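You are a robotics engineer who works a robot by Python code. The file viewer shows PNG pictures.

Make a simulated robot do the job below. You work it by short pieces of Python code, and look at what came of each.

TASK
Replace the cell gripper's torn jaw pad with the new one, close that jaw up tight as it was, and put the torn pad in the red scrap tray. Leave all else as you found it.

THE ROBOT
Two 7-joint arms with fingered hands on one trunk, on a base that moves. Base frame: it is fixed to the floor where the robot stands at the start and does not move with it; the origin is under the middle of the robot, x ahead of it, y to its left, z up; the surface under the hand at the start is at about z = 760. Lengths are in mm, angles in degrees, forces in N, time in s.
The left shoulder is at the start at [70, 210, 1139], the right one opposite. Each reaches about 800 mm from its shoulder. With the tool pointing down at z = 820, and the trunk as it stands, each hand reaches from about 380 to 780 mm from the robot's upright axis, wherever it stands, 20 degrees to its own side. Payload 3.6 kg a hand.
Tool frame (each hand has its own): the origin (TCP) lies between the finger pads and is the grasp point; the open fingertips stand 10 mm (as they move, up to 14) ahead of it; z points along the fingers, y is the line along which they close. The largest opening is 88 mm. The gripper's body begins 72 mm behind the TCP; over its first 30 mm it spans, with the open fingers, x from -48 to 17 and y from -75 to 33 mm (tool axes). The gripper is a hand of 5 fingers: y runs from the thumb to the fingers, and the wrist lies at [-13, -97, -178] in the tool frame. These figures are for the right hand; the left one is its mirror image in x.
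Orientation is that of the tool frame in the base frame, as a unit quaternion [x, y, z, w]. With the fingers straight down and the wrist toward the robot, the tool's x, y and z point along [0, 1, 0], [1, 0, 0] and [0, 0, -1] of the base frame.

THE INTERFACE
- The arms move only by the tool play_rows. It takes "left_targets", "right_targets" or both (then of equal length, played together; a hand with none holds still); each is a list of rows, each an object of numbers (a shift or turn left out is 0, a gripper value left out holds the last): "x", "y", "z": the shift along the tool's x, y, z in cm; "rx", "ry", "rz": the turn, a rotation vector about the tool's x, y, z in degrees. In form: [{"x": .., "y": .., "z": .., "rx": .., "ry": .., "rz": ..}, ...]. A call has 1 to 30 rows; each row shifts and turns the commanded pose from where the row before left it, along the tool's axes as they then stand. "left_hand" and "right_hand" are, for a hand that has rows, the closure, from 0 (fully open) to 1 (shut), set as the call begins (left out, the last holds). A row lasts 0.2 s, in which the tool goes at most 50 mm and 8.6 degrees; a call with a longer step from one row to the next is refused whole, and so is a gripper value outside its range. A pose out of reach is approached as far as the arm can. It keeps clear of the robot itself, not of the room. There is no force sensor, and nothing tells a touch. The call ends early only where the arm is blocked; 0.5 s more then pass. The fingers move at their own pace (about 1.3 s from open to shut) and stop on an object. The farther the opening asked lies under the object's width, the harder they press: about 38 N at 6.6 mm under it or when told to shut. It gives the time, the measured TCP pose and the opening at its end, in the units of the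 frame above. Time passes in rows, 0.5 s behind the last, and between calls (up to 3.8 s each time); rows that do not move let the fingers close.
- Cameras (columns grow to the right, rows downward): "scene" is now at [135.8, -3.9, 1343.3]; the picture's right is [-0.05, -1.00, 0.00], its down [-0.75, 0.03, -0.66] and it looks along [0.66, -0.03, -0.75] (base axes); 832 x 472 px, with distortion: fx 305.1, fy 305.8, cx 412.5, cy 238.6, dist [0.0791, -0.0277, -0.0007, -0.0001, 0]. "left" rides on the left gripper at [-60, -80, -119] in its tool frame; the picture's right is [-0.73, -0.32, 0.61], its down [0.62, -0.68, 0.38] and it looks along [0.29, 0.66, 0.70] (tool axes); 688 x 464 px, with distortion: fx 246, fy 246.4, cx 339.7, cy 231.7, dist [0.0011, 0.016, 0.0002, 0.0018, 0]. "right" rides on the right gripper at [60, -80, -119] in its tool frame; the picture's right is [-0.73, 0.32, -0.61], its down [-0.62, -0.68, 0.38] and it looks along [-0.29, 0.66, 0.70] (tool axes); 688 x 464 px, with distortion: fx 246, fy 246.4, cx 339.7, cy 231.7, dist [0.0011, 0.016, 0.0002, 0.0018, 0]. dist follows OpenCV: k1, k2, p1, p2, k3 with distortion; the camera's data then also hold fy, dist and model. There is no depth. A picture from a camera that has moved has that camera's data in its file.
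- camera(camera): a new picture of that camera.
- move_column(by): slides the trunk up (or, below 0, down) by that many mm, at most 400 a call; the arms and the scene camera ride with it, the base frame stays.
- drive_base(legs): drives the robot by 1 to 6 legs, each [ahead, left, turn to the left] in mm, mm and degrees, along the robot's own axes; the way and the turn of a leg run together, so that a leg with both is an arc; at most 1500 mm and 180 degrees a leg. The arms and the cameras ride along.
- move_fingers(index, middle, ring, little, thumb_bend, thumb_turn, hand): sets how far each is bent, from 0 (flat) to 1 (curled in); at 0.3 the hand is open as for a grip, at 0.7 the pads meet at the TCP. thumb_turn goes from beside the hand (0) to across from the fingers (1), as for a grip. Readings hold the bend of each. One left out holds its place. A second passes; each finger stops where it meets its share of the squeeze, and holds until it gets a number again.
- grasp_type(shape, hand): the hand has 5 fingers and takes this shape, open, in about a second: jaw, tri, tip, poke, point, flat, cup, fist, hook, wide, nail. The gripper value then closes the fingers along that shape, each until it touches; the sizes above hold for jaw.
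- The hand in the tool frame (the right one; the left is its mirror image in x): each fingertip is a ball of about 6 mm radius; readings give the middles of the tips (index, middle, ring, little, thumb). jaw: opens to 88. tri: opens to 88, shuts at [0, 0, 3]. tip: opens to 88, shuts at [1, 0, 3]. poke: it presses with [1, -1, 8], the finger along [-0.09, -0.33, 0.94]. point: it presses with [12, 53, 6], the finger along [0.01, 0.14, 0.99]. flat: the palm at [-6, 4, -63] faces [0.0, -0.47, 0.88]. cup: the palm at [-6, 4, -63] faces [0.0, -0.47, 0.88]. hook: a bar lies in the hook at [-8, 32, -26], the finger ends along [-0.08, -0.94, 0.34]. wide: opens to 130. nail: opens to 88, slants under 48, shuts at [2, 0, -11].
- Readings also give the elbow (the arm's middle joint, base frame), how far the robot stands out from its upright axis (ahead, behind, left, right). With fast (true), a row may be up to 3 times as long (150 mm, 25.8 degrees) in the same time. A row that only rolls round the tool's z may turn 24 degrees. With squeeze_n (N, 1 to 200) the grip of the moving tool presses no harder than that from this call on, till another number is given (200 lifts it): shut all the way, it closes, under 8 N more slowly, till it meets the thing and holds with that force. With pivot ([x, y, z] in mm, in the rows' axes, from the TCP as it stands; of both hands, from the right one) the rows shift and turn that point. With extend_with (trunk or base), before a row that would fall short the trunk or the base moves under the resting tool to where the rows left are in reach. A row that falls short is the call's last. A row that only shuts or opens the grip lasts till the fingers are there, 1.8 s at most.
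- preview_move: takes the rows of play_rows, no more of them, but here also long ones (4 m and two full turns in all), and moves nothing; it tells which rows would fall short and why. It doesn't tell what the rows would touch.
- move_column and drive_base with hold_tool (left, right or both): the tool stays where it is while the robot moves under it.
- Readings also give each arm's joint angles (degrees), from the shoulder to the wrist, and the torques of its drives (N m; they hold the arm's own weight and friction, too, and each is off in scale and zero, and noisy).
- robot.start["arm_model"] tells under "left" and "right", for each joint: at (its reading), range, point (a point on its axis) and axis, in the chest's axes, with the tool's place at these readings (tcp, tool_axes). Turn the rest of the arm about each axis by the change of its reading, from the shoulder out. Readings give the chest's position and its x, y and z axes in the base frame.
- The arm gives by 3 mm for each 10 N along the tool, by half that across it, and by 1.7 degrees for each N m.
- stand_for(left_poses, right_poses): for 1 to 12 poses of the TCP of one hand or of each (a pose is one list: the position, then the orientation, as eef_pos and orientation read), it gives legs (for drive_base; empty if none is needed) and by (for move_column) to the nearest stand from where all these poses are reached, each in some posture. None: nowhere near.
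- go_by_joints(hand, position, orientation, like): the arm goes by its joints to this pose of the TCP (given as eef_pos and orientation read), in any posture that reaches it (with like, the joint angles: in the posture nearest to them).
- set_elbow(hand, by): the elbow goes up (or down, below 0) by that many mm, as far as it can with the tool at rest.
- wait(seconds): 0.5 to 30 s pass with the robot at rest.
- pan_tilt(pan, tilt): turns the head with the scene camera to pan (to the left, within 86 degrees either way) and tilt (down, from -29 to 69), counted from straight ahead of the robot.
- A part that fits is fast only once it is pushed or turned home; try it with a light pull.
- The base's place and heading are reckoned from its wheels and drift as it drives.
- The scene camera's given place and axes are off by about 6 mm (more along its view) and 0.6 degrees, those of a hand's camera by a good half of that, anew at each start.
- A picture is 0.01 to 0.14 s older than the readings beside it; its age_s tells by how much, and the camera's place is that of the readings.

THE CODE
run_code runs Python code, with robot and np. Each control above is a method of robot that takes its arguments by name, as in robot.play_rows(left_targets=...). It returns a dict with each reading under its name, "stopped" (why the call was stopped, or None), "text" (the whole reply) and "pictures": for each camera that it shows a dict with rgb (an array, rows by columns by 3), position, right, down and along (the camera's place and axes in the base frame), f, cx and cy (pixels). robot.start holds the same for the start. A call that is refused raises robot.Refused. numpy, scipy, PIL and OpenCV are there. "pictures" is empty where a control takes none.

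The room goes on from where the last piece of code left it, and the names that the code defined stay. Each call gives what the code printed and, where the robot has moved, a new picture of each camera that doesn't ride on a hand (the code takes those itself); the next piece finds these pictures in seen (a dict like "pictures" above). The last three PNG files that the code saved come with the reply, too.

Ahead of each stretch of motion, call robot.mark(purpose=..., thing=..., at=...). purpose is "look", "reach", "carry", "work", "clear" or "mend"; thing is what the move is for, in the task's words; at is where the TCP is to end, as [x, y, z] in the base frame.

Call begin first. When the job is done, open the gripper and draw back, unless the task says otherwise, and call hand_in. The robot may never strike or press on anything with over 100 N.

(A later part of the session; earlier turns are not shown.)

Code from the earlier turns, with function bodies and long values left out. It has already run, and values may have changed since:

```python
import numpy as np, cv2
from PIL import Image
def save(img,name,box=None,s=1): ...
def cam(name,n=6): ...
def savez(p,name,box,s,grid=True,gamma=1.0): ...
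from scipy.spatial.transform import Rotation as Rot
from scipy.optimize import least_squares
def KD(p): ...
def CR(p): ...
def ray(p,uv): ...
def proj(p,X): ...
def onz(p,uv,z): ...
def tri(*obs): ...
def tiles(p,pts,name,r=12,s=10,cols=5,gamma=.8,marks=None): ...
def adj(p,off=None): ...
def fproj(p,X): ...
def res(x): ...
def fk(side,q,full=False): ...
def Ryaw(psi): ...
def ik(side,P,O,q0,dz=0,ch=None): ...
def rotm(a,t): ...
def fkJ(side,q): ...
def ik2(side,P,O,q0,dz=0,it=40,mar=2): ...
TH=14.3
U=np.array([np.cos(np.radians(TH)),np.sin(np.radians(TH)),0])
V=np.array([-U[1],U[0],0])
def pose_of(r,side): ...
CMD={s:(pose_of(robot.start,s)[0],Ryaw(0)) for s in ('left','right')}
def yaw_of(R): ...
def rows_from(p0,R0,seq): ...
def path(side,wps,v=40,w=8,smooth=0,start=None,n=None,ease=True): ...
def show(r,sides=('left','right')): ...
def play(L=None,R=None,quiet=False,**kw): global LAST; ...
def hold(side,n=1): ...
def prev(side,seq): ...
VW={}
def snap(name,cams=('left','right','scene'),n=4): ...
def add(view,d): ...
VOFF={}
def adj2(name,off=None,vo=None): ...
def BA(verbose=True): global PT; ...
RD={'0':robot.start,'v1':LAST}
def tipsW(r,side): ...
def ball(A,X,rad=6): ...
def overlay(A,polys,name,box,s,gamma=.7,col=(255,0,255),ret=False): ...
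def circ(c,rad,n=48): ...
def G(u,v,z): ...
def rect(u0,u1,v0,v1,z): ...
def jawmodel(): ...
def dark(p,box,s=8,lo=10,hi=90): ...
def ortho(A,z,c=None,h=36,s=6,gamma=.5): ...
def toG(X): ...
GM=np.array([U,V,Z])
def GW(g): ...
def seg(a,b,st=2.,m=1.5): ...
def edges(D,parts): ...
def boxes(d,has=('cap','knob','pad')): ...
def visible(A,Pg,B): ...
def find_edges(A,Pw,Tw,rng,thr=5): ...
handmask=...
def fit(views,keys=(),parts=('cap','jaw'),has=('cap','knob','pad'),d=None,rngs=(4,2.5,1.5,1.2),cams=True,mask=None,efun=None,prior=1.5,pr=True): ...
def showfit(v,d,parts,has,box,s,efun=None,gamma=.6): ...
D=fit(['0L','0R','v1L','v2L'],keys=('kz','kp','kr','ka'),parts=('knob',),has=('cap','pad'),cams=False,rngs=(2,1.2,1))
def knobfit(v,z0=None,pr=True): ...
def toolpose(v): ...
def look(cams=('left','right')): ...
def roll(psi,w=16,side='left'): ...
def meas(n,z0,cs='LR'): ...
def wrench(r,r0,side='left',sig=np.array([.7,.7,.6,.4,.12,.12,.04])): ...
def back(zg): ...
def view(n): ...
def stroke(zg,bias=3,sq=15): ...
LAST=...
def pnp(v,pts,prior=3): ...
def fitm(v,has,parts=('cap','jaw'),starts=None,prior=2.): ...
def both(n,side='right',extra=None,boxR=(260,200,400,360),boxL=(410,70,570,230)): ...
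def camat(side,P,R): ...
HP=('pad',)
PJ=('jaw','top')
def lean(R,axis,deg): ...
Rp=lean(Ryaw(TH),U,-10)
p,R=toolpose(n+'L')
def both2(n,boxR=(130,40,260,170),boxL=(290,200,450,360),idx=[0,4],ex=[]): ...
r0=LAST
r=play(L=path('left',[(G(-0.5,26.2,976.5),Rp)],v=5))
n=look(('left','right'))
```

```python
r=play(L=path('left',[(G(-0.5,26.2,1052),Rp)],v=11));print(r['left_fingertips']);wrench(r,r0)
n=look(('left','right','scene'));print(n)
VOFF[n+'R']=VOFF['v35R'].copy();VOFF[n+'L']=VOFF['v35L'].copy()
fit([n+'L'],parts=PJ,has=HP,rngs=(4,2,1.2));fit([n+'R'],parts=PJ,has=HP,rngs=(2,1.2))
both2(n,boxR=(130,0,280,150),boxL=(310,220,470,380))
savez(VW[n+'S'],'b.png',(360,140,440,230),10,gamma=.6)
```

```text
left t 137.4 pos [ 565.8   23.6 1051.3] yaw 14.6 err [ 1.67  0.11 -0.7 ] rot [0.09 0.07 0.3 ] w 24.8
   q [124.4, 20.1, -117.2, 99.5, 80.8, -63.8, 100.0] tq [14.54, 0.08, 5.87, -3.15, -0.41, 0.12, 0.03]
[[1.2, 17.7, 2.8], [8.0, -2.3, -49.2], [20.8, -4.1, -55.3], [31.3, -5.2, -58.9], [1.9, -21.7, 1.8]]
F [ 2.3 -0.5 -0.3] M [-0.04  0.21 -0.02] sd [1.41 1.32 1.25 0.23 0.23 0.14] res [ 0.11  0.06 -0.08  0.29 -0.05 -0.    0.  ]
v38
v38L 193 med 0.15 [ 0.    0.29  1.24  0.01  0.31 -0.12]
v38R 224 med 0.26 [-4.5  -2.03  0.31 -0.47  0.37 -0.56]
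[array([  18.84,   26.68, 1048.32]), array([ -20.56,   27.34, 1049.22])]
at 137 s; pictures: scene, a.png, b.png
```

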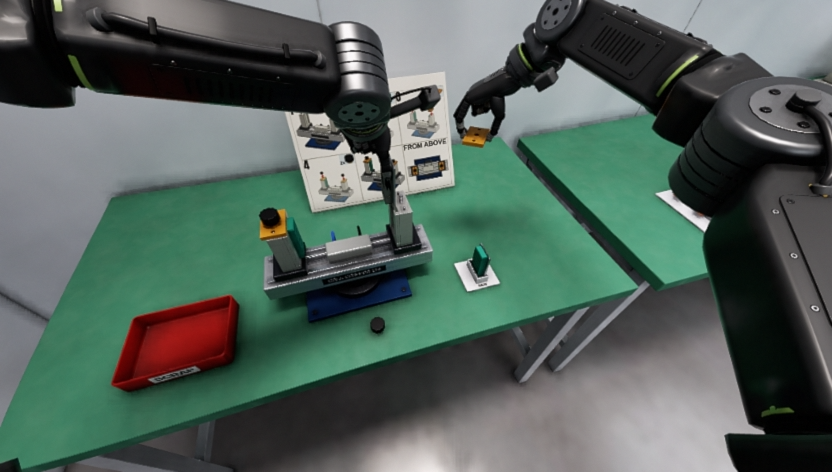

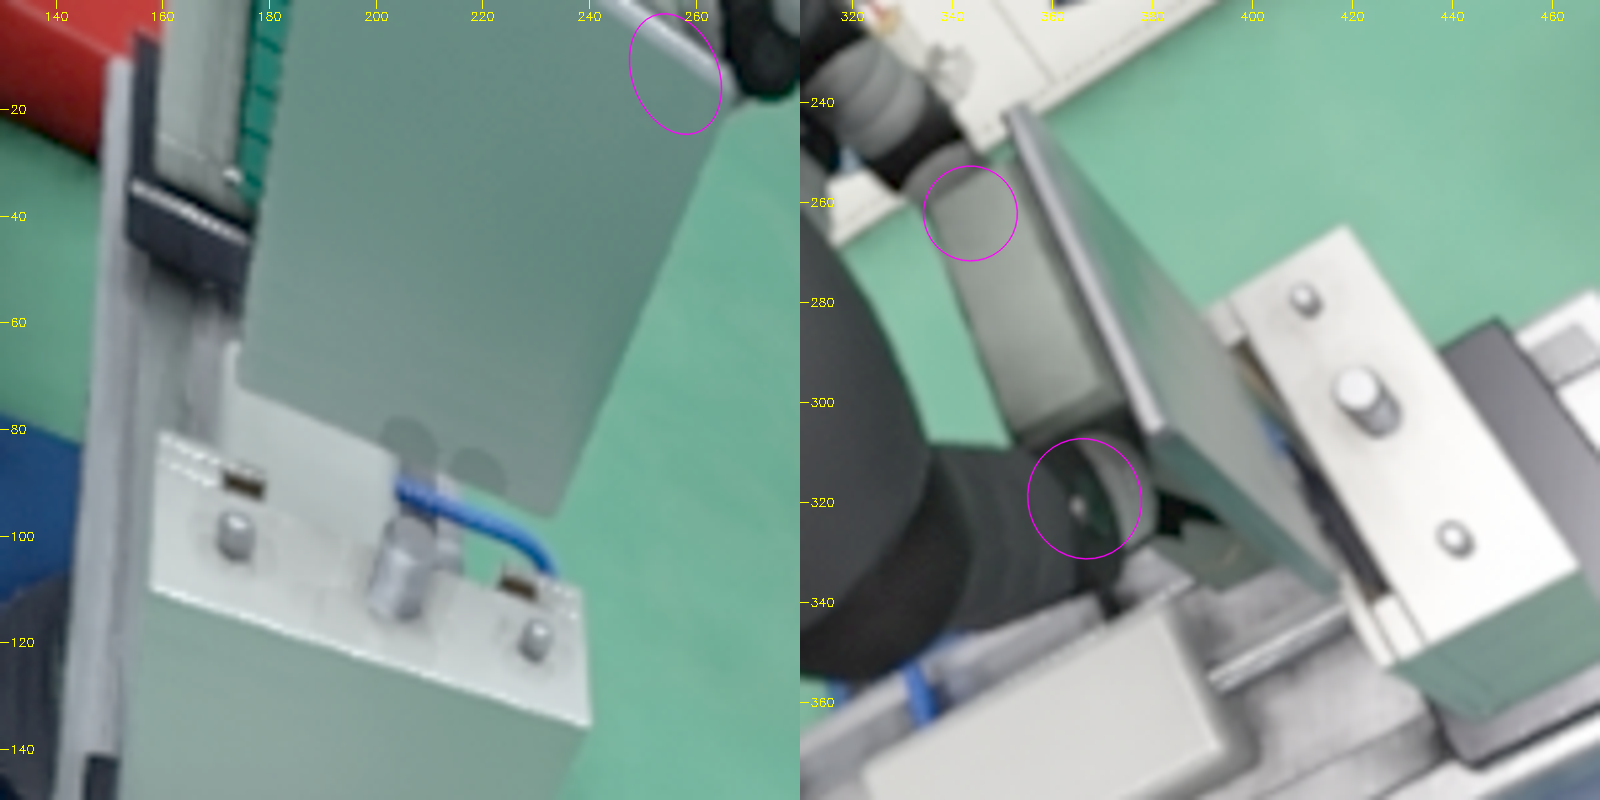

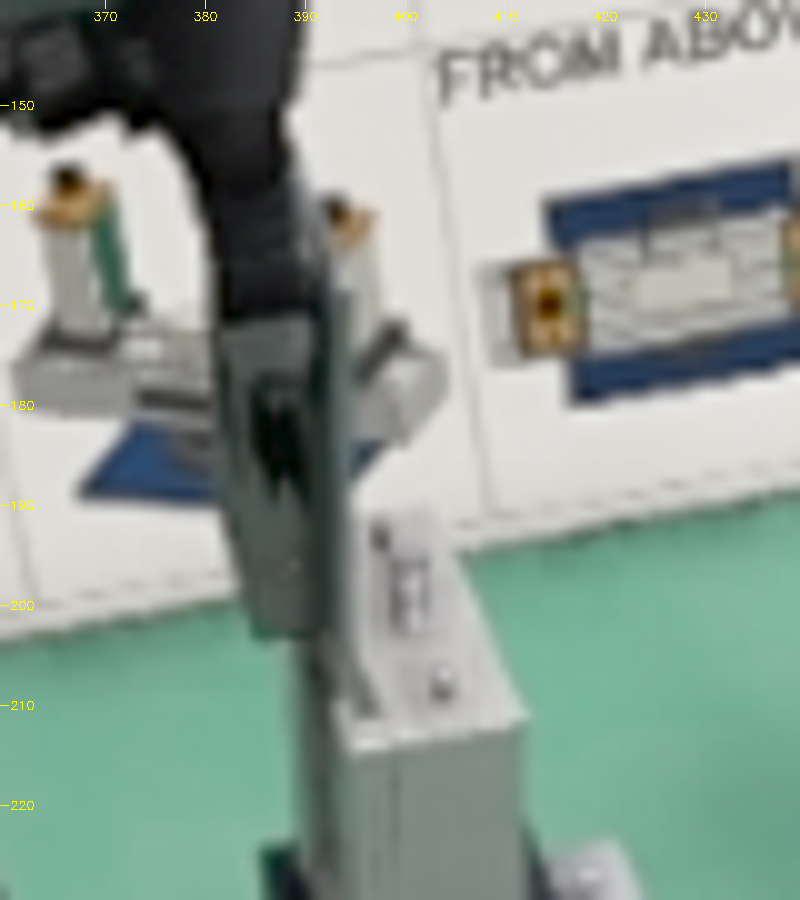

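```python
PD=dict(w=22.2,t=1.5,H=80.,rw=15.7,rv=15.3,r0=3.,r1=77.)
def padT(x): return Rot.from_rotvec(np.radians(x[3:6])).as_matrix(),np.array(x[:3])   # origin: middle of plate's bottom edge, G coords
def pad_edges(d):
    E=[]
    def S(a,b,n,m=.08):
        a=np.array(a,float);b=np.array(b,float);t=np.linspace(m,1-m,n)[:,None];E.append((a+t*(b-a),np.tile((b-a)/np.linalg.norm(b-a),(n,1))))
    w,t,H,rw,rv,r0,r1=[d[k] for k in ('w','t','H','rw','rv','r0','r1')]
    for v in (-t,t):
        for s in (-1,1): S((s*w,v,0),(s*w,v,H),24,.04)
        S((-w,v,0),(w,v,0),16);S((-w,v,H),(w,v,H),16)
    for s in (-1,1):
        for z in (0,H): S((s*w,-t,z),(s*w,t,z),2,.35)
        S((s*rw,rv,r0),(s*rw,rv,r1),20)
        for z in (r0,r1): S((s*rw,t+2,z),(s*rw,rv,z),5,.15)
    for z in (r0,r1): S((-rw,rv,z),(rw,rv,z),12)
    return np.vstack([e[0] for e in E]),np.vstack([e[1] for e in E])
def pad_boxes(d): return np.array([(-d['w'],d['w'],-d['t'],d['t'],0,d['H']),(-d['rw'],d['rw'],d['t']-.5,d['rv'],d['r0'],d['r1'])])
def vis_local(o,P,B,m=.25):
    d=o-P;ok=np.ones(len(P),bool)
    for b in B:
        t1=(b[::2]+m-P)/d;t2=(b[1::2]-m-P)/d;tn=np.minimum(t1,t2).max(1);tf=np.maximum(t1,t2).min(1);ok&=~((tf>tn)&(tf>0)&(tn<1))
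    return ok
def pad_vis(v,x,d):
    A=adj2(v);P,T=pad_edges(d);R,t=padT(x);return vis_local(R.T@(toG(A['position'])-t),P,pad_boxes(d))
def fitpad(views,x,keys=(),d=None,rngs=(4,2.5,1.5,1.2),mask=None,pr=True,sig=(10,10,10,5,5,5)):
    d=dict(d or PD);x=np.array(x,float);xi=x.copy()
    for rng in rngs:
        P,T=pad_edges(d);R,t=padT(x);M=[]
        for v in views:
            A=adj2(v);q,n,ok,w=find_edges(A,GW(P@R.T+t),T@R.T@GM,rng);ok&=pad_vis(v,x,d)&~(mask or handmask)(v,q);M.append((A,q[ok],n[ok],w[ok],ok))
        k0=np.array([d[k] for k in keys])
        def res(y):
            dd=dict(d);dd.update(zip(keys,y[6:]));R,t=padT(y);W=GW(pad_edges(dd)[0]@R.T+t);r=[(y[:6]-xi)/sig,(y[6:]-k0)/3]
            for A,q,n,w,ok in M:
                e=((fproj(A,W[ok])-q)*n).sum(1)/(rng*.25);r.append(w*np.sign(e)*np.sqrt(np.log1p(e*e)))
            return np.concatenate(r)
        s=least_squares(res,np.r_[x,k0],x_scale='jac',max_nfev=30);x=s.x[:6];d.update(zip(keys,s.x[6:]))
    if pr: print('pad',x,{k:round(float(d[k]),2) for k in keys},'sd',np.sqrt(np.diag(np.linalg.inv(s.jac.T@s.jac)))[:6])
    return x,d
def showpad(v,x,d,box,s,jaw=True,gamma=.6):
    A=adj2(v);R,t=padT(x);P=pad_edges(d)[0][pad_vis(v,x,d)]@R.T+t;im=overlay(A,slotpoly() if jaw else [],'',box,s,gamma=gamma,ret=True,col=(255,0,0))
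    for q in (fproj(A,GW(P))+.5-box[:2])*s-.5: cv2.circle(im,(int(q[0]*16),int(q[1]*16)),20,(255,0,255),-1,cv2.LINE_AA,4)
    return im
SL=dict(v0=11.7,v1=16.5,u=23.6,lu=17.8)
def slotpoly():
    z=D['jz'];s=SL;ju,a,b=D['ju'],D['jv0'],D['jv1']
    return [[G(u,v,z) for u,v in [(-ju,a),(ju,a),(ju,b),(s['lu'],b),(s['lu'],s['v1']),(s['u'],s['v1']),(s['u'],s['v0']),(-s['u'],s['v0']),(-s['u'],s['v1']),(-s['lu'],s['v1']),(-s['lu'],b),(-ju,b),(-ju,a)]]]
L_,R_=adj2('v38L'),adj2('v38R')
for nm,a,b in [('top far',(353,240.5),(267.5,17)),('bot near',(417,337.5),(174,71.5))]:
    X,e=tri((L_,a),(R_,b));print(nm,toG(X),e)
x,d=fitpad(['v38L','v38R'],[0,16,977,0,0,0],keys=('w','H','rw','rv','r1'),rngs=(6,4,2.5,1.5,1.2))
Image.fromarray(np.hstack([showpad('v38R',x,d,(130,0,290,160),5),showpad('v38L',x,d,(310,220,470,380),5)])).save('a.png')
```

```text
top far [  22.38   13.25 1057.2 ] [0.0, 0.0]
bot near [-23.36  17.59 979.5 ] [0.1, 0.1]
pad [ -1.65  13.76 983.09  -2.03   1.12   0.2 ] {'w': 22.91, 'H': 75.67, 'rw': 16.85, 'rv': 13.56, 'r1': 74.87} sd [0.07 0.1  0.12 0.1  0.1  0.16]
at 137 s; pictures: a.png
```

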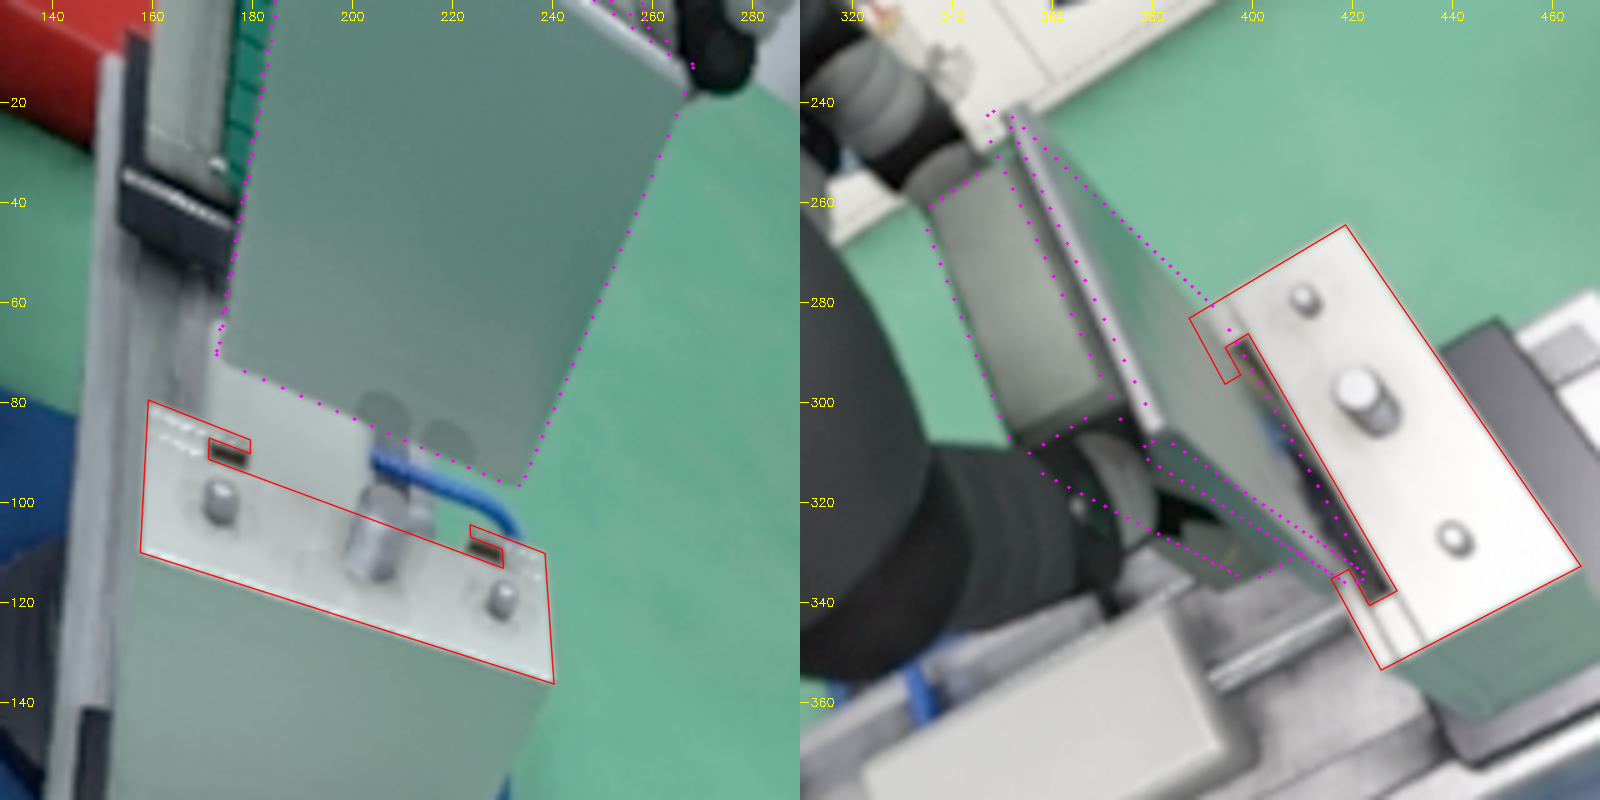

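```python
def corner(d,c):
    k,su,sv,sz=c
    if k=='p': return np.array([su*d['w'],sv*d['t'],d['H']*sz])
    return np.array([su*d['rw'],d['rv'] if sv>0 else d['t'],d['r1'] if sz else d['r0']])
def padpts(obs,x,keys=(),d=None,sig=(20,20,20,8,8,8)):
    d=dict(d or PD);k0=np.array([d[k] for k in keys]);xi=np.array(x,float)
    def res(y):
        dd=dict(d);dd.update(zip(keys,y[6:]));R,t=padT(y)
        return np.concatenate([(fproj(adj2(v),GW(R@corner(dd,c)+t))[0]-uv)/.4 for v,c,uv in obs]+[(y[:6]-xi)/sig,(y[6:]-k0)/3])
    s=least_squares(res,np.r_[xi,k0]);d.update(zip(keys,s.x[6:]))
    print('pts',s.x[:6],{k:round(float(d[k]),2) for k in keys},'res',(s.fun[:2*len(obs)]*.4).round(1),'sd',np.sqrt(np.diag(np.linalg.inv(s.jac.T@s.jac)))[:6]);return s.x[:6],d
obs=[('v38L',('p',1,-1,1),(354.1,240.1)),('v38L',('p',1,1,1),(350.3,242.1)),('v38L',('p',-1,-1,1),(383.1,304.9)),('v38L',('p',-1,1,1),(379.9,306.7)),('v38L',('p',-1,-1,0),(417.9,335.9)),('v38L',('p',-1,1,0),(415.5,338.5)),
('v38R',('p',-1,-1,0),(173.9,71.9)),('v38R',('p',1,-1,0),(233.4,96.8)),('v38R',('p',1,-1,1),(267.3,18.3)),('v38L',('r',1,1,1),(335.5,261)),('v38L',('r',-1,1,1),(352,308)),('v38L',('r',-1,1,0),(393.5,338))]
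x,d=padpts(obs,[0,16,977,0,0,0],keys=('w','t','H','rw','rv','r1','r0'))
x,d=fitpad(['v38L','v38R'],x,keys=('w','t','H','rw','rv','r1'),d=d,rngs=(1.2,1))
Image.fromarray(np.hstack([showpad('v38R',x,d,(130,0,290,160),5),showpad('v38L',x,d,(310,220,470,380),5)])).save('a.png')
PD=d
x34,_=fitpad(['v34L','v35L','v34R'],[0,14.3,963.5-d['H'],0,0,0],rngs=(1.5,1),mask=lambda v,q:np.zeros(len(q),bool),sig=(2,2,3,.3,.3,1))
Image.fromarray(np.hstack([showpad('v34L',x34,d,(350,220,470,340),6),showpad('v35L',x34,d,(320,210,440,330),6)])).save('b.png');print('seated top',x34[2]+d['H'])
```

```text
pts [ -0.89  17.23 980.1    2.02   0.98  -1.4 ] {'w': 22.36, 't': 1.11, 'H': 77.1, 'rw': 15.98, 'rv': 14.85, 'r1': 76.76, 'r0': 1.51} res [-0.4  0.   0.3 -0.1  0.5 -0.1 -0.2  0.1 -0.   0.8 -0.4 -0.5  0.5 -0.5 -0.9  0.5  0.4  0.  -0.5  0.1  0.1  0.3  0.4 -0.6] sd [0.15 0.23 0.36 0.17 0.13 0.25]
pad [ -1.01  17.33 980.44   2.24   0.12  -1.12] {'w': 22.95, 't': 1.73, 'H': 76.9, 'rw': 16.56, 'rv': 15.29, 'r1': 77.53} sd [0.05 0.07 0.09 0.06 0.07 0.07]
pad [ -0.62  14.07 886.76   0.16  -0.14  -0.17] {} sd [0.19 0.13 0.1  0.1  0.15 0.11]
seated top 963.6626610806155
at 137 s; pictures: a.png, b.png
```

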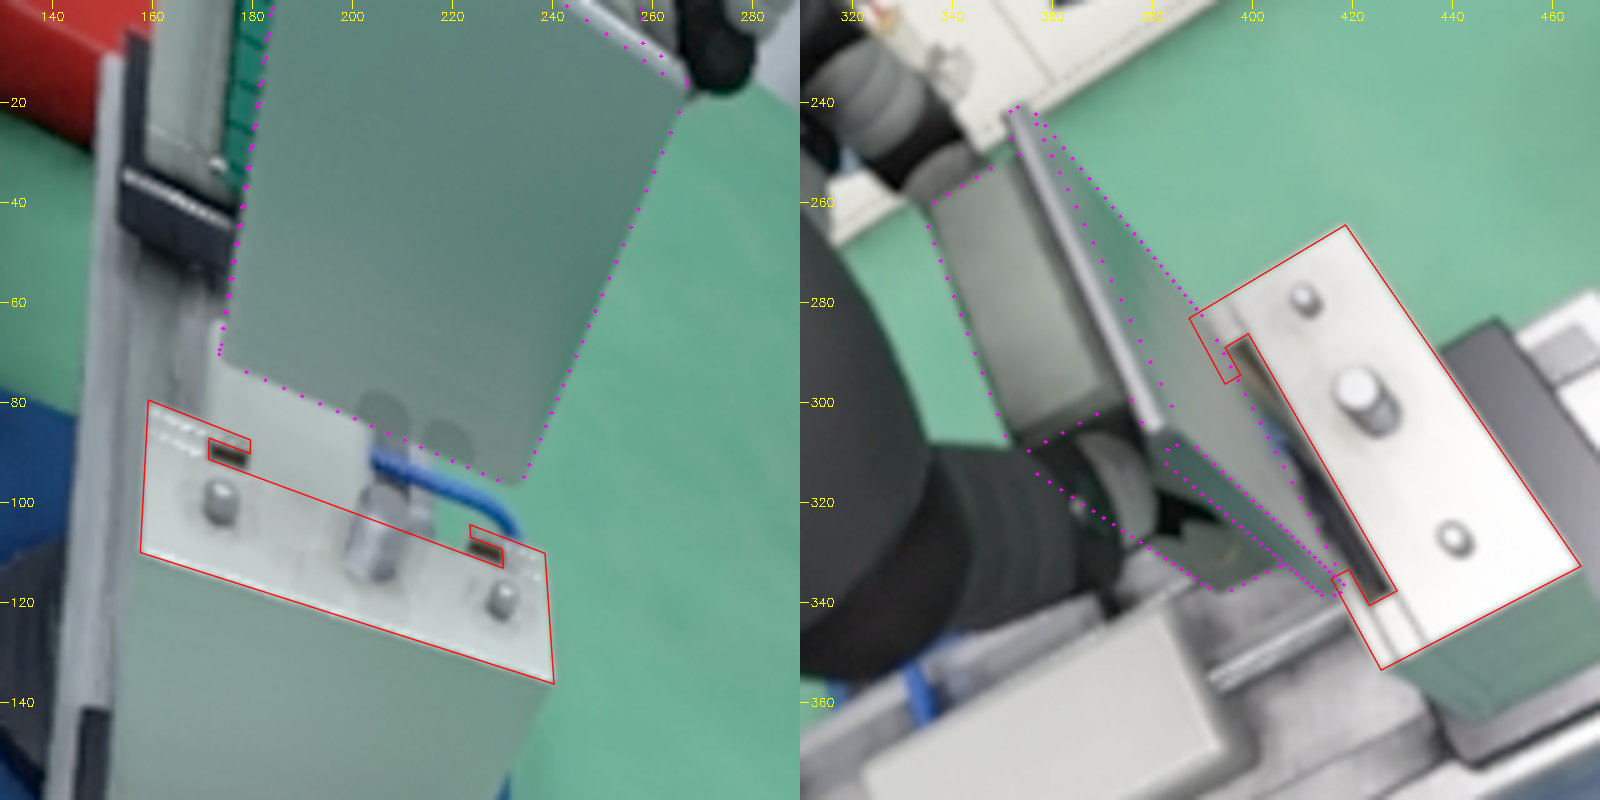

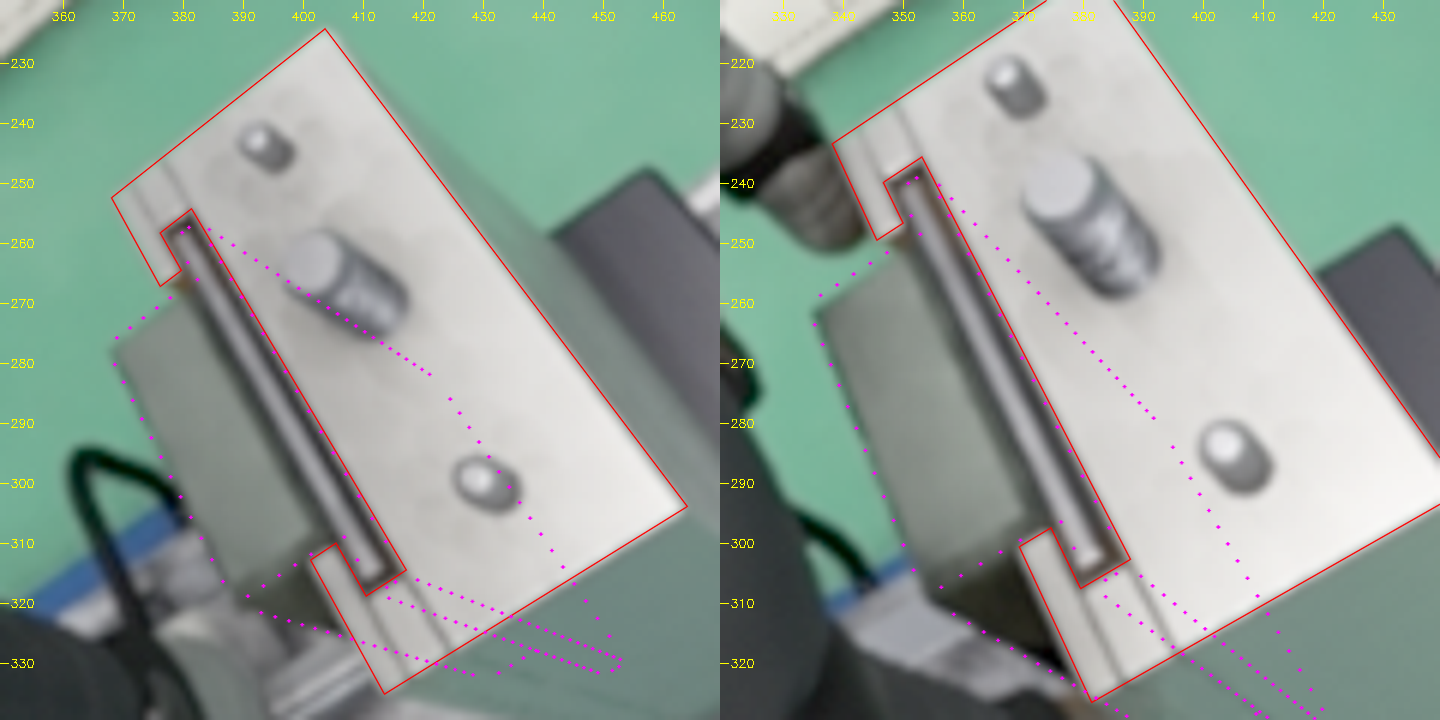

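```python
PD.update(w=22.4,t=1.4,H=78.,rw=16.,rv=15.4,r0=2.,r1=76.)
S=adj2('v38S',vo=np.zeros(6));A=adj2('v29L')
savez(VW['v38S'],'a.png',(100,280,260,400),6,gamma=.7)
for a,b in [((230,295.5),(307.5,368)),((133.5,318.5),(246,410))]:
    X,e=tri((S,a),(A,b));print(toG(X),e)
for uv in [(133.5,318.5),(231,295),(229,349),(112.5,381)]: print('rim',toG(onz(S,uv,795)))
for uv in [(147,326),(229,306)]: print('floor',toG(onz(S,uv,763)))
```

```text
[  0.71 363.46 797.4 ] [0.0, 0.0]
[  0.33 528.36 797.8 ] [0.9, 0.9]
rim [  1.4  529.63 795.  ]
rim [  3.2  362.77 795.  ]
rim [-114.97  355.57  795.  ]
rim [-115.58  530.34  795.  ]
floor [  0.06 525.04 763.  ]
floor [  0.6  379.06 763.  ]
at 137 s; pictures: a.png
```

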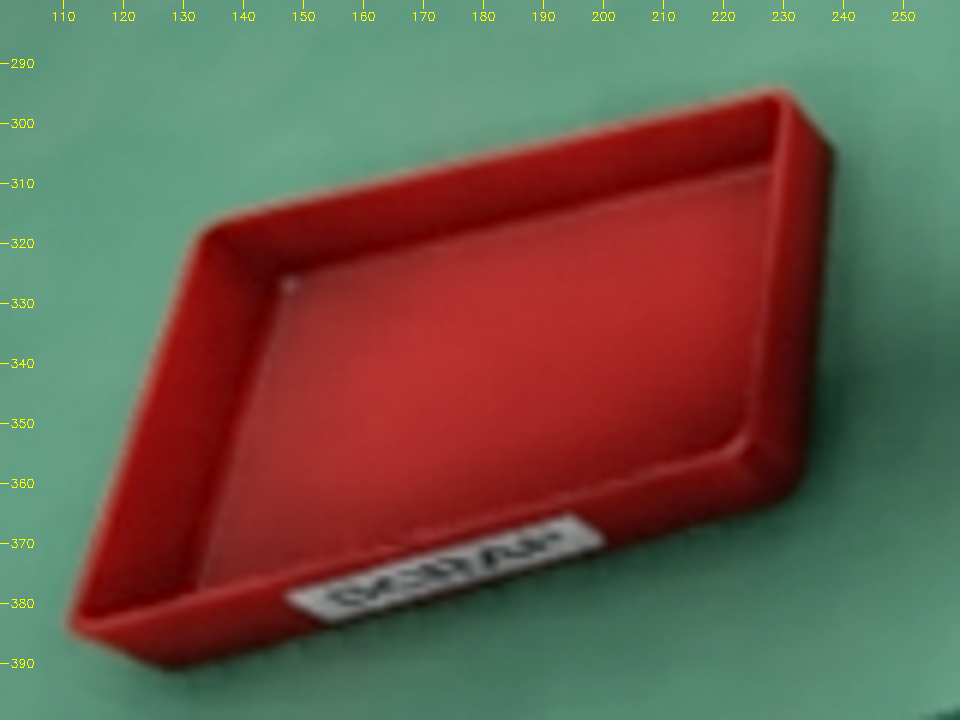

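```python
Rt=lean(Ryaw(TH),U,-30)
seq=path('left',[(G(-105,130,1050),lean(Ryaw(TH),U,-12)),(G(-105,300,1010),lean(Ryaw(TH),U,-20)),(G(-57,412,905),Rt),(G(-57,416,842),Rt)],v=34,smooth=3);print(len(seq))
prev('left',seq)
robot.mark(purpose='carry',thing="torn pad",at=G(-57,458,785).round().tolist())
r=play(L=seq);print(r['left_fingertips'])
n=look(('left','scene'));print(n)
savez(VW[n+'L'],'a.png',(200,120,600,464),3,gamma=.7)
```

```text
18
left hand would fall short: row 9 (row 9: joint 4 at its end (1 is at the shoulder); short by 22.0 mm and 1.0 degrees; another posture of the arm reaches the last pose; with extend_with the robot looks for a place from which the rows are in reach)
left fingertips at the last pose, as now bent (base frame): [[430.0, 390.0, 838.0], [403.0, 416.0, 880.0], [397.0, 430.0, 878.0], [393.0, 440.0, 877.0], [391.0, 381.0, 838.0]]
left t 140.5 pos [ 414.3  196.8 1025.7] yaw 14.6 err [   1.2  -190.46  183.7 ] rot [12.79  3.24  0.33] w 24.8
   q [138.4, 70.4, -128.2, 144.5, 66.9, -66.5, 98.7] tq [7.2, -5.64, 5.94, -1.64, -0.5, 0.24, 0.05]
[[0.0, 18.0, 3.2], [8.0, -2.3, -49.2], [20.8, -4.1, -55.3], [31.3, -5.2, -58.9], [-0.3, -22.1, 2.9]]
v39
at 141 s; pictures: scene, a.png
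```

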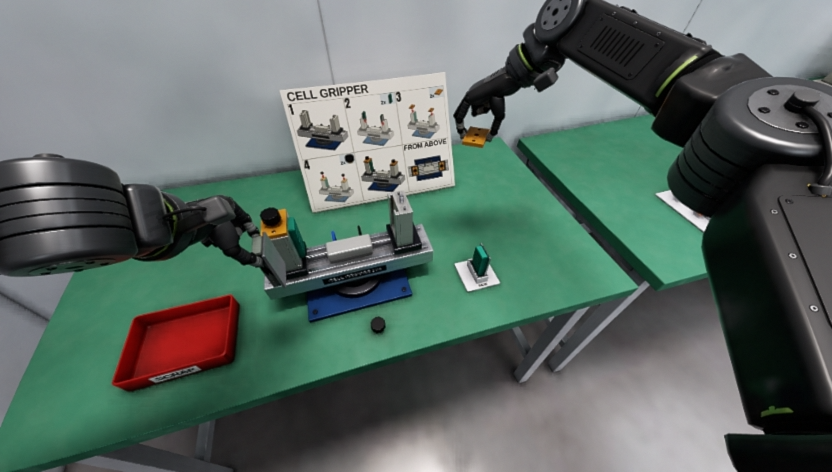

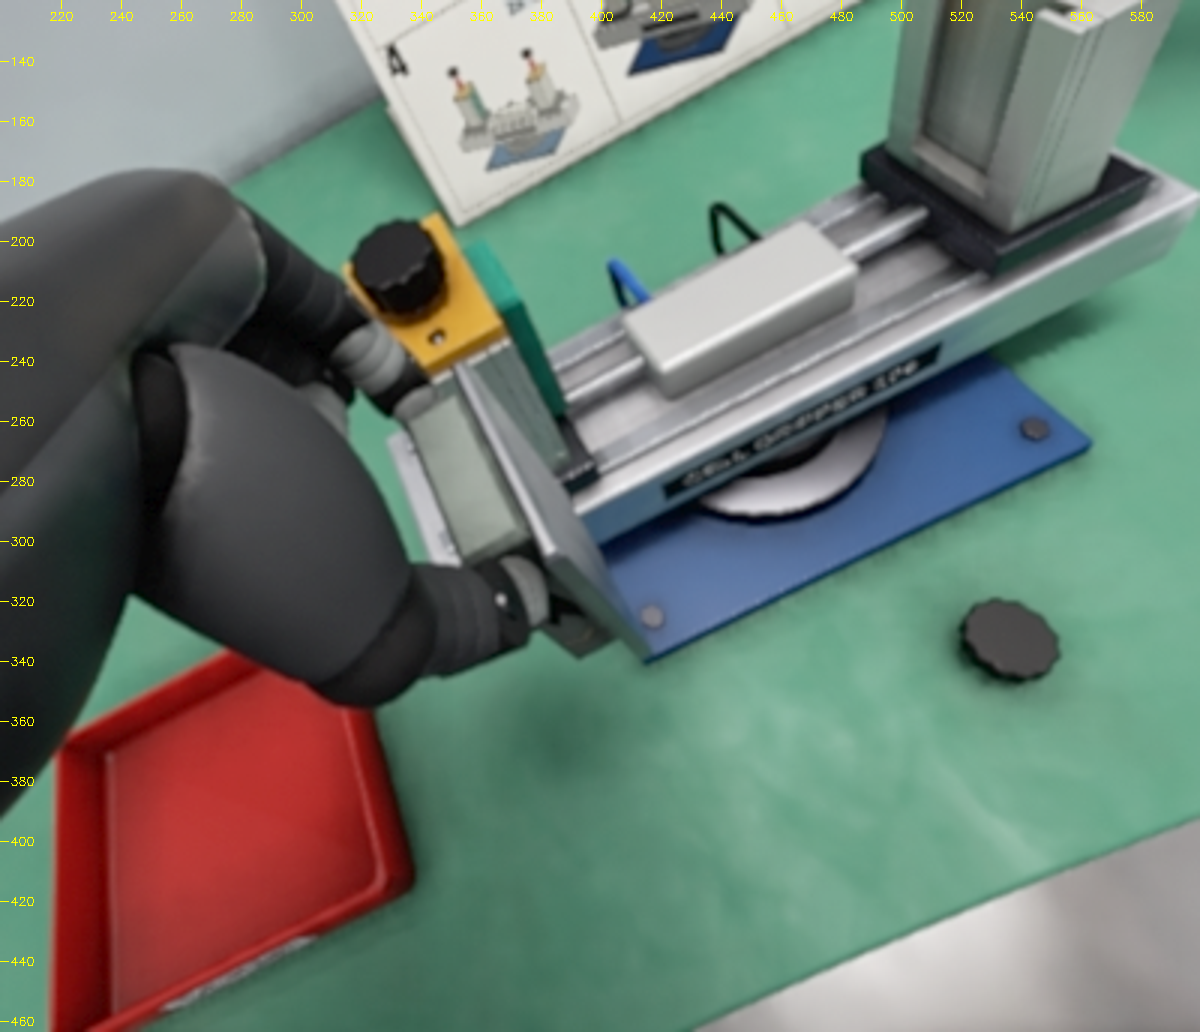

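```python
print(LAST['text'][:700])
def rebase(side): CMD[side]=pose_of(LAST,side)
rebase('left');print(toG(CMD['left'][0]))
def ok(side,seq):
    t=robot.preview_move(**{side+'_targets':rows_from(*CMD[side],seq[:30])})['text'];g='every row is in reach' in t
    if not g: print(t)
    return g
seq=path('left',[(G(-82,310,1025),lean(Ryaw(TH-6),U,-20)),(G(-60,395,950),lean(Ryaw(TH),U,-27)),(G(-57,416,842),Rt)],v=32,smooth=3);print(len(seq),ok('left',seq))
print([toG(p).round().tolist() for p,R in seq])
```

```text
clock: 140.5
left_eef_pos: [414.3, 196.8, 1025.7]
left_orientation: [0.605, 0.783, -0.089, 0.116]
left_grip_width: 24.8
left_shape: tip
left_bend: [0.58, 1.0, 1.0, 1.0, 0.58, 1.0]
left_fingertips: [[0.0, 18.0, 3.2], [8.0, -2.3, -49.2], [20.8, -4.1, -55.3], [31.3, -5.2, -58.9], [-0.3, -22.1, 2.9]]
left_joint angles: [138.4, 70.4, -128.2, 144.5, 66.9, -66.5, 98.7]
left_joint torques: [7.2, -5.64, 5.94, -1.64, -0.5, 0.24, 0.05]
left_elbow: [165.2, 492.6, 1219.3]
left hand out of reach, approached as far as the arm can: row 9 (row 9: joint 4 at its end (1 is at the shoulder); short by 20.0 mm and 1.0 degrees)
right_eef_pos: [672.6, -150.3, 1038.6]
right_orientation: [0.206, 0.979, -0.003, -0.002
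[-102.88  231.14 1025.7 ]
11 True
[[-99.0, 246.0, 1026.0], [-91.0, 275.0, 1025.0], [-84.0, 303.0, 1019.0], [-77.0, 328.0, 1007.0], [-71.0, 352.0, 988.0], [-66.0, 373.0, 968.0], [-62.0, 390.0, 944.0], [-59.0, 401.0, 917.0], [-58.0, 407.0, 887.0], [-57.0, 413.0, 857.0], [-57.0, 416.0, 842.0]]
at 141 s; pictures: scene
```

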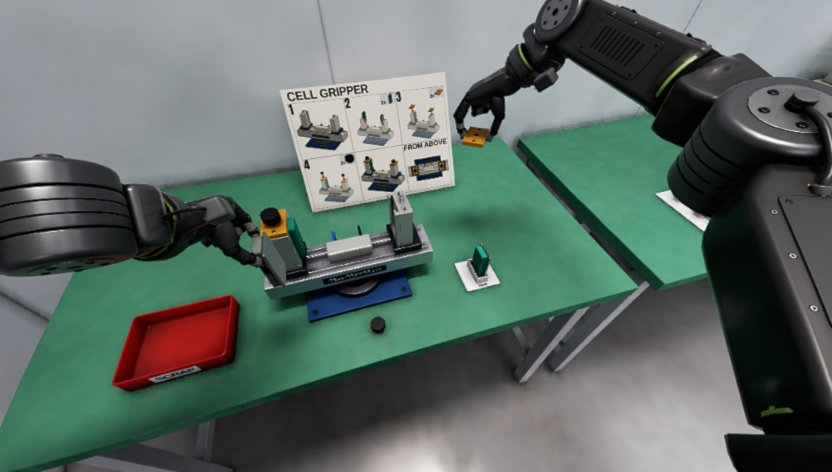

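```python
seq=path('left',[(G(-82,310,1025),lean(Ryaw(TH-6),U,-20)),(G(-60,395,950),lean(Ryaw(TH),U,-27)),(G(-57,412,878),Rt)],v=32,smooth=3)
if ok('left',seq):
    r=play(L=seq);print(r['left_fingertips'])
    n=look(('left','scene'));print(n,toG(r['left_eef_pos']))
    savez(VW[n+'L'],'a.png',(200,120,600,464),3,gamma=.7)
```

```text
left t 143.1 pos [411.6 382.5 875.6] yaw 14.3 err [-2.49 -0.89 -2.4 ] rot [ 0.16  0.4  -0.03] w 24.8
   q [105.9, 105.8, -124.7, 120.3, 78.4, -29.6, 40.6] tq [3.29, -2.6, 6.82, 0.65, 0.05, 0.78, 0.04]
[[0.0, 18.0, 3.2], [8.0, -2.3, -49.2], [20.8, -4.1, -55.3], [31.3, -5.2, -58.9], [-0.3, -22.1, 2.9]]
v40 [-59.63 411.76 875.6 ]
at 143 s; pictures: scene, a.png
```

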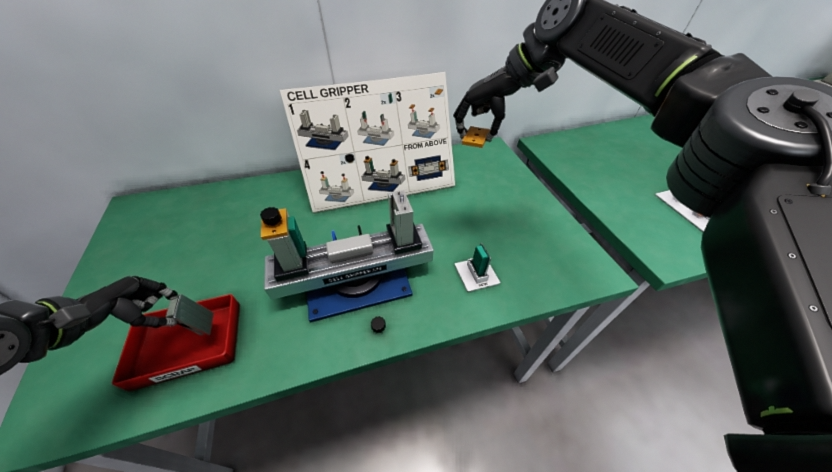

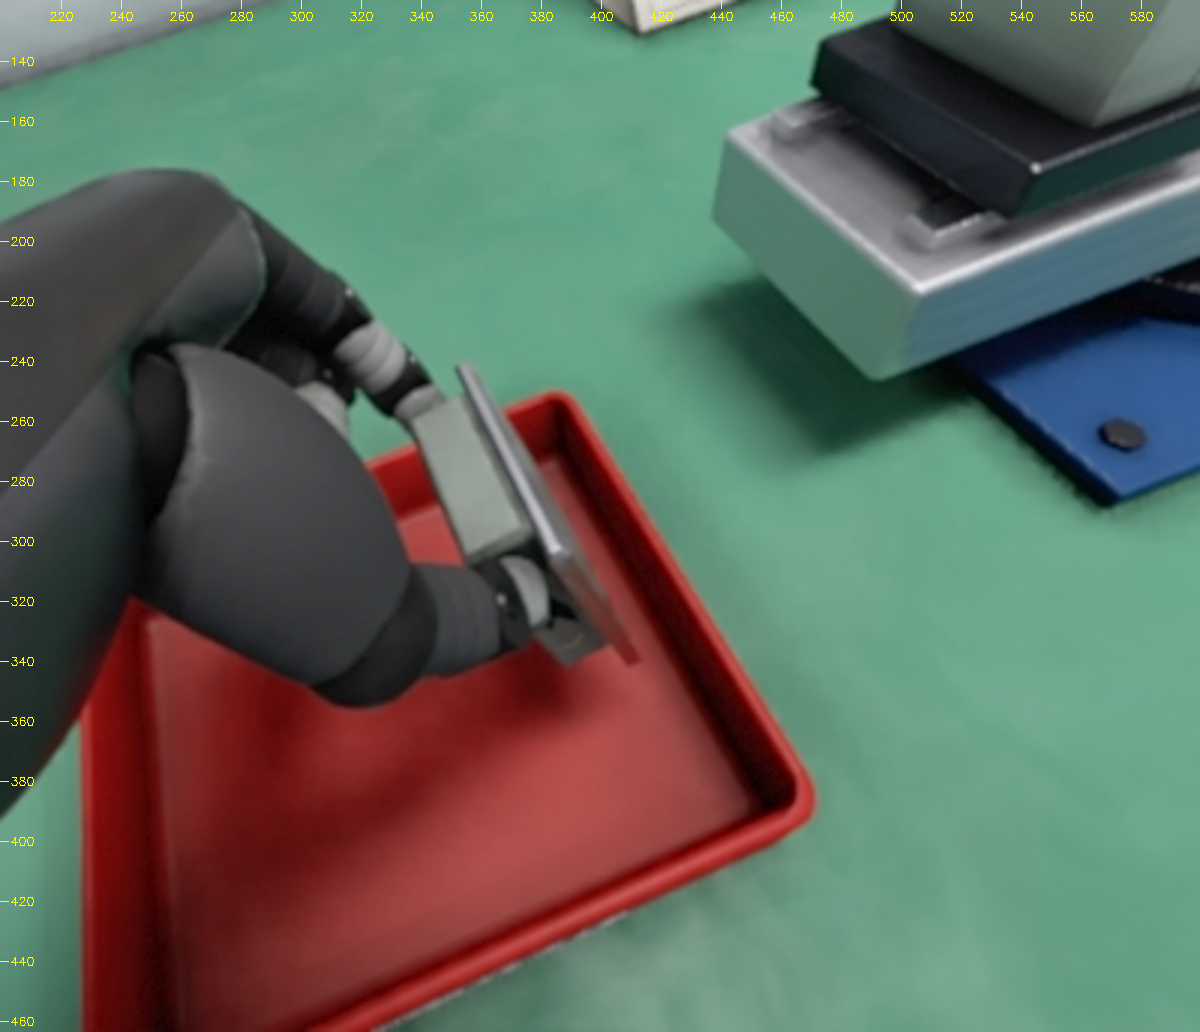

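```python
CMD['left']=(CMD['left'][0]+[-2,-.5,-2],CMD['left'][1])
r0=LAST
Rt2=lean(Ryaw(TH),U,-35)
seq=path('left',[(G(-57,411,831),Rt2)],v=12,w=2)
if ok('left',seq):
    r=play(L=seq);print(r['left_fingertips']);wrench(r,r0)
    n=look(('left','scene'));print(n,toG(r['left_eef_pos']))
    savez(VW[n+'L'],'a.png',(280,200,500,400),4,gamma=.7);savez(VW[n+'S'],'b.png',(100,280,260,400),6,gamma=.7)
```

```text
left t 144.7 pos [414.6 383.7 832.7] yaw 14.2 err [0.27 1.28 1.7 ] rot [ 0.18  0.51 -0.06] w 25.1
   q [96.7, 99.7, -128.2, 113.0, 93.3, -13.7, 28.1] tq [3.85, -1.08, 5.37, 0.6, 0.15, 0.24, -0.06]
[[0.0, 18.0, 3.2], [8.0, -2.3, -49.2], [20.8, -4.1, -55.3], [31.3, -5.2, -58.9], [1.3, -21.4, 2.2]]
F [-5.9  2.1  3. ] M [-0.13  0.   -0.19] sd [2.39 1.31 2.39 0.27 0.22 0.29] res [-1.32 -0.12  0.91  0.14 -0.11  0.    0.01]
v41 [-56.42 412.18 832.7 ]
at 145 s; pictures: scene, a.png, b.png
```

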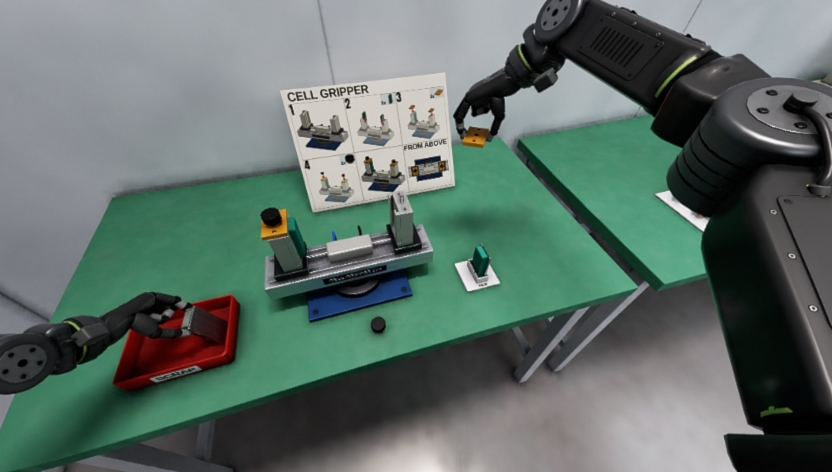

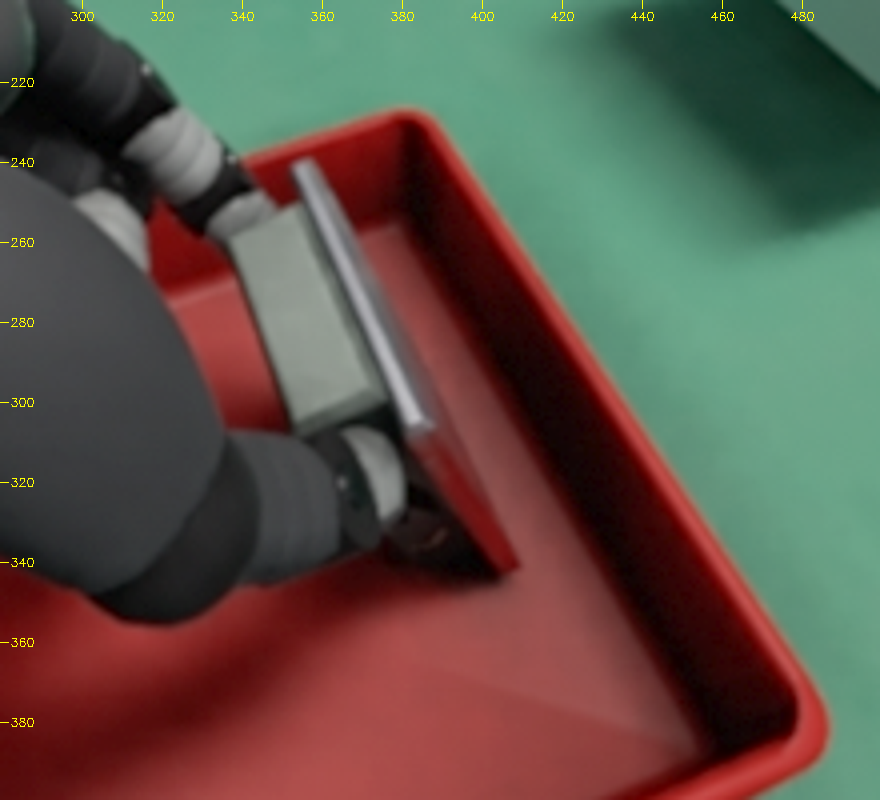

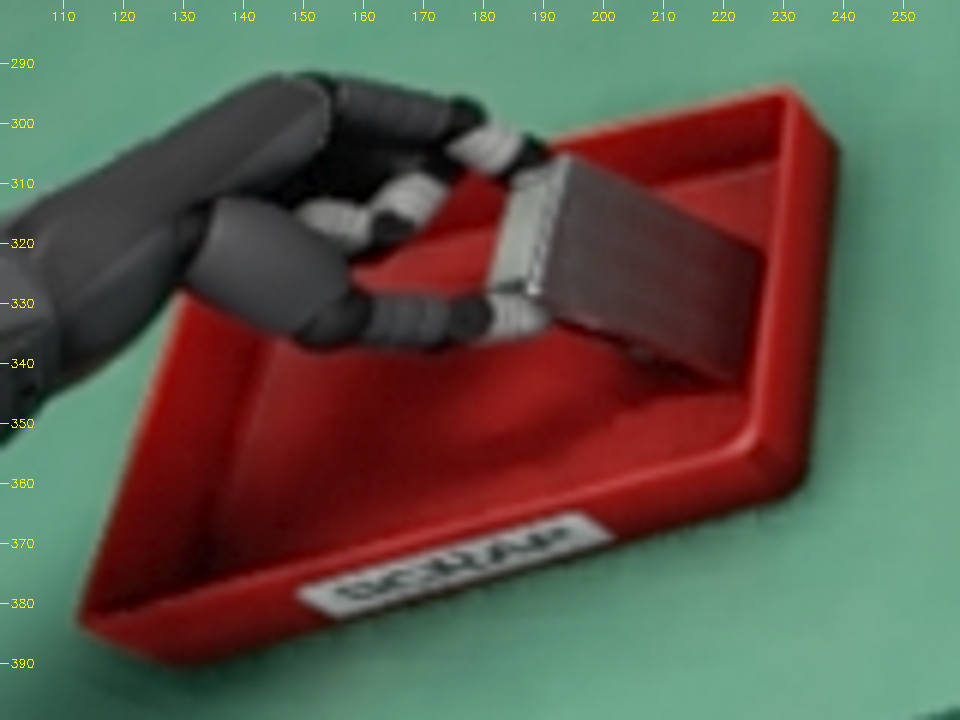

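```python
seq=[]
for f in [.08,.22,.38,.54,.7,.86,1]:
    th=np.radians(15+59*f);t0=np.radians(15)
    seq.append((G(-57,411+67*(np.sin(th)-np.sin(t0))-4.4*(np.cos(th)-np.cos(t0)),830.5+67*(np.cos(th)-np.cos(t0))+4.4*(np.sin(th)-np.sin(t0))),lean(Ryaw(TH),U,-35-7*f)))
print(toG(seq[-1][0]))
if ok('left',seq):
    r=play(L=seq);print(r['left_fingertips'])
    n=look(('left','scene'));print(n,toG(r['left_eef_pos']))
    savez(VW[n+'L'],'a.png',(280,200,500,400),4,gamma=.7);savez(VW[n+'S'],'b.png',(100,280,260,400),6,gamma=.7)
```

```text
[-57.   461.1  787.34]
left hand would fall short: row 7 (row 7: joint 3, 5 at its end (1 is at the shoulder); short by 10.0 mm and 1.0 degrees; another posture of the arm reaches the last pose; with extend_with the robot looks for a place from which the rows are in reach)
left fingertips at the last pose, as now bent (base frame): [[421.0, 434.0, 786.0], [391.0, 469.0, 820.0], [386.0, 482.0, 815.0], [383.0, 491.0, 812.0], [381.0, 427.0, 786.0]]
at 145 s; pictures: scene
```

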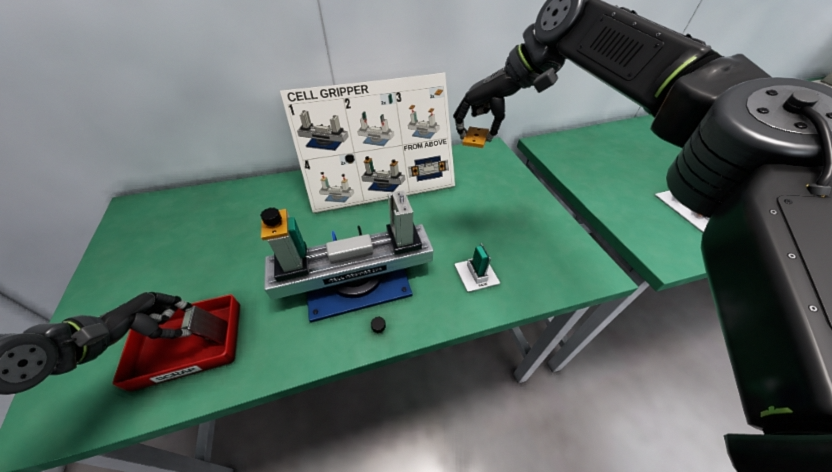

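```python
def arc(dl,dpsi=0):
    seq=[]
    for f in [.08,.22,.38,.54,.7,.86,1]:
        th=np.radians(15+57*f);t0=np.radians(15)
        seq.append((G(-57,411+67*(np.sin(th)-np.sin(t0))-4.4*(np.cos(th)-np.cos(t0)),830.5+67*(np.cos(th)-np.cos(t0))+4.4*(np.sin(th)-np.sin(t0))),lean(Ryaw(TH+dpsi*f),U,-35-dl*f)))
    return seq
for dl in (0,-5,-10):
    seq=arc(dl);q=np.array(LAST['left_joint angles'])
    for P,R in seq: q,e=ik2('left',P,R,q)
    print(dl,q.round(),ok('left',seq))
```

```text
0 [ 106.   98. -145.  101.  148.  -12.  -29.] True
-5 [ 103.   98. -140.  104.  115.  -11.    1.] True
-10 [  94.   97. -131.  107.   82.  -11.   32.] True
at 145 s; pictures: scene
```

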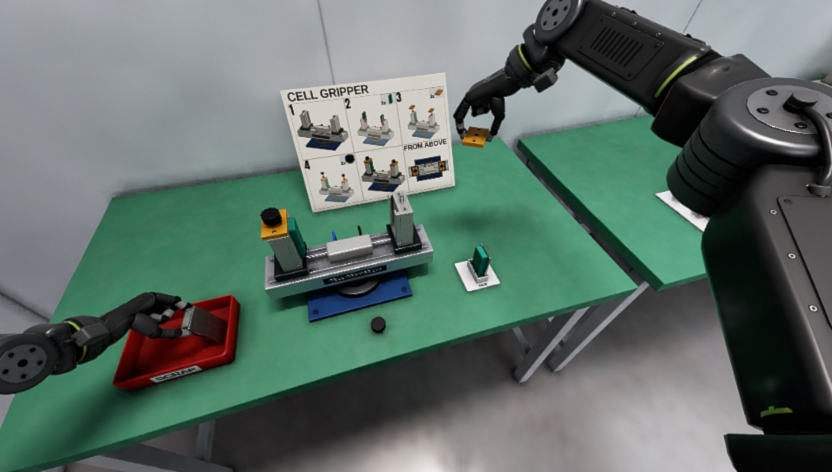

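```python
seq=arc(-5)
r=play(L=seq);print(r['left_fingertips'])
n=look(('left','scene'));print(n,toG(r['left_eef_pos']))
savez(VW[n+'L'],'a.png',(280,200,500,400),4,gamma=.7);savez(VW[n+'S'],'b.png',(100,280,260,400),6,gamma=.7)
```

```text
left t 146.7 pos [403.4 431.8 791.2] yaw 14.2 err [1.24 1.64 1.67] rot [-0.08  0.09 -0.11] w 25.9
   q [93.1, 98.0, -131.2, 104.4, 119.4, -9.7, -2.9] tq [3.08, -1.33, 5.58, 0.07, 0.12, 0.3, -0.12]
[[-2.8, 18.2, 4.2], [8.0, -2.3, -49.2], [20.8, -4.1, -55.3], [31.3, -5.2, -58.9], [-0.4, -22.4, 1.6]]
v42 [-55.4  461.55 791.2 ]
at 147 s; pictures: scene, a.png, b.png
```

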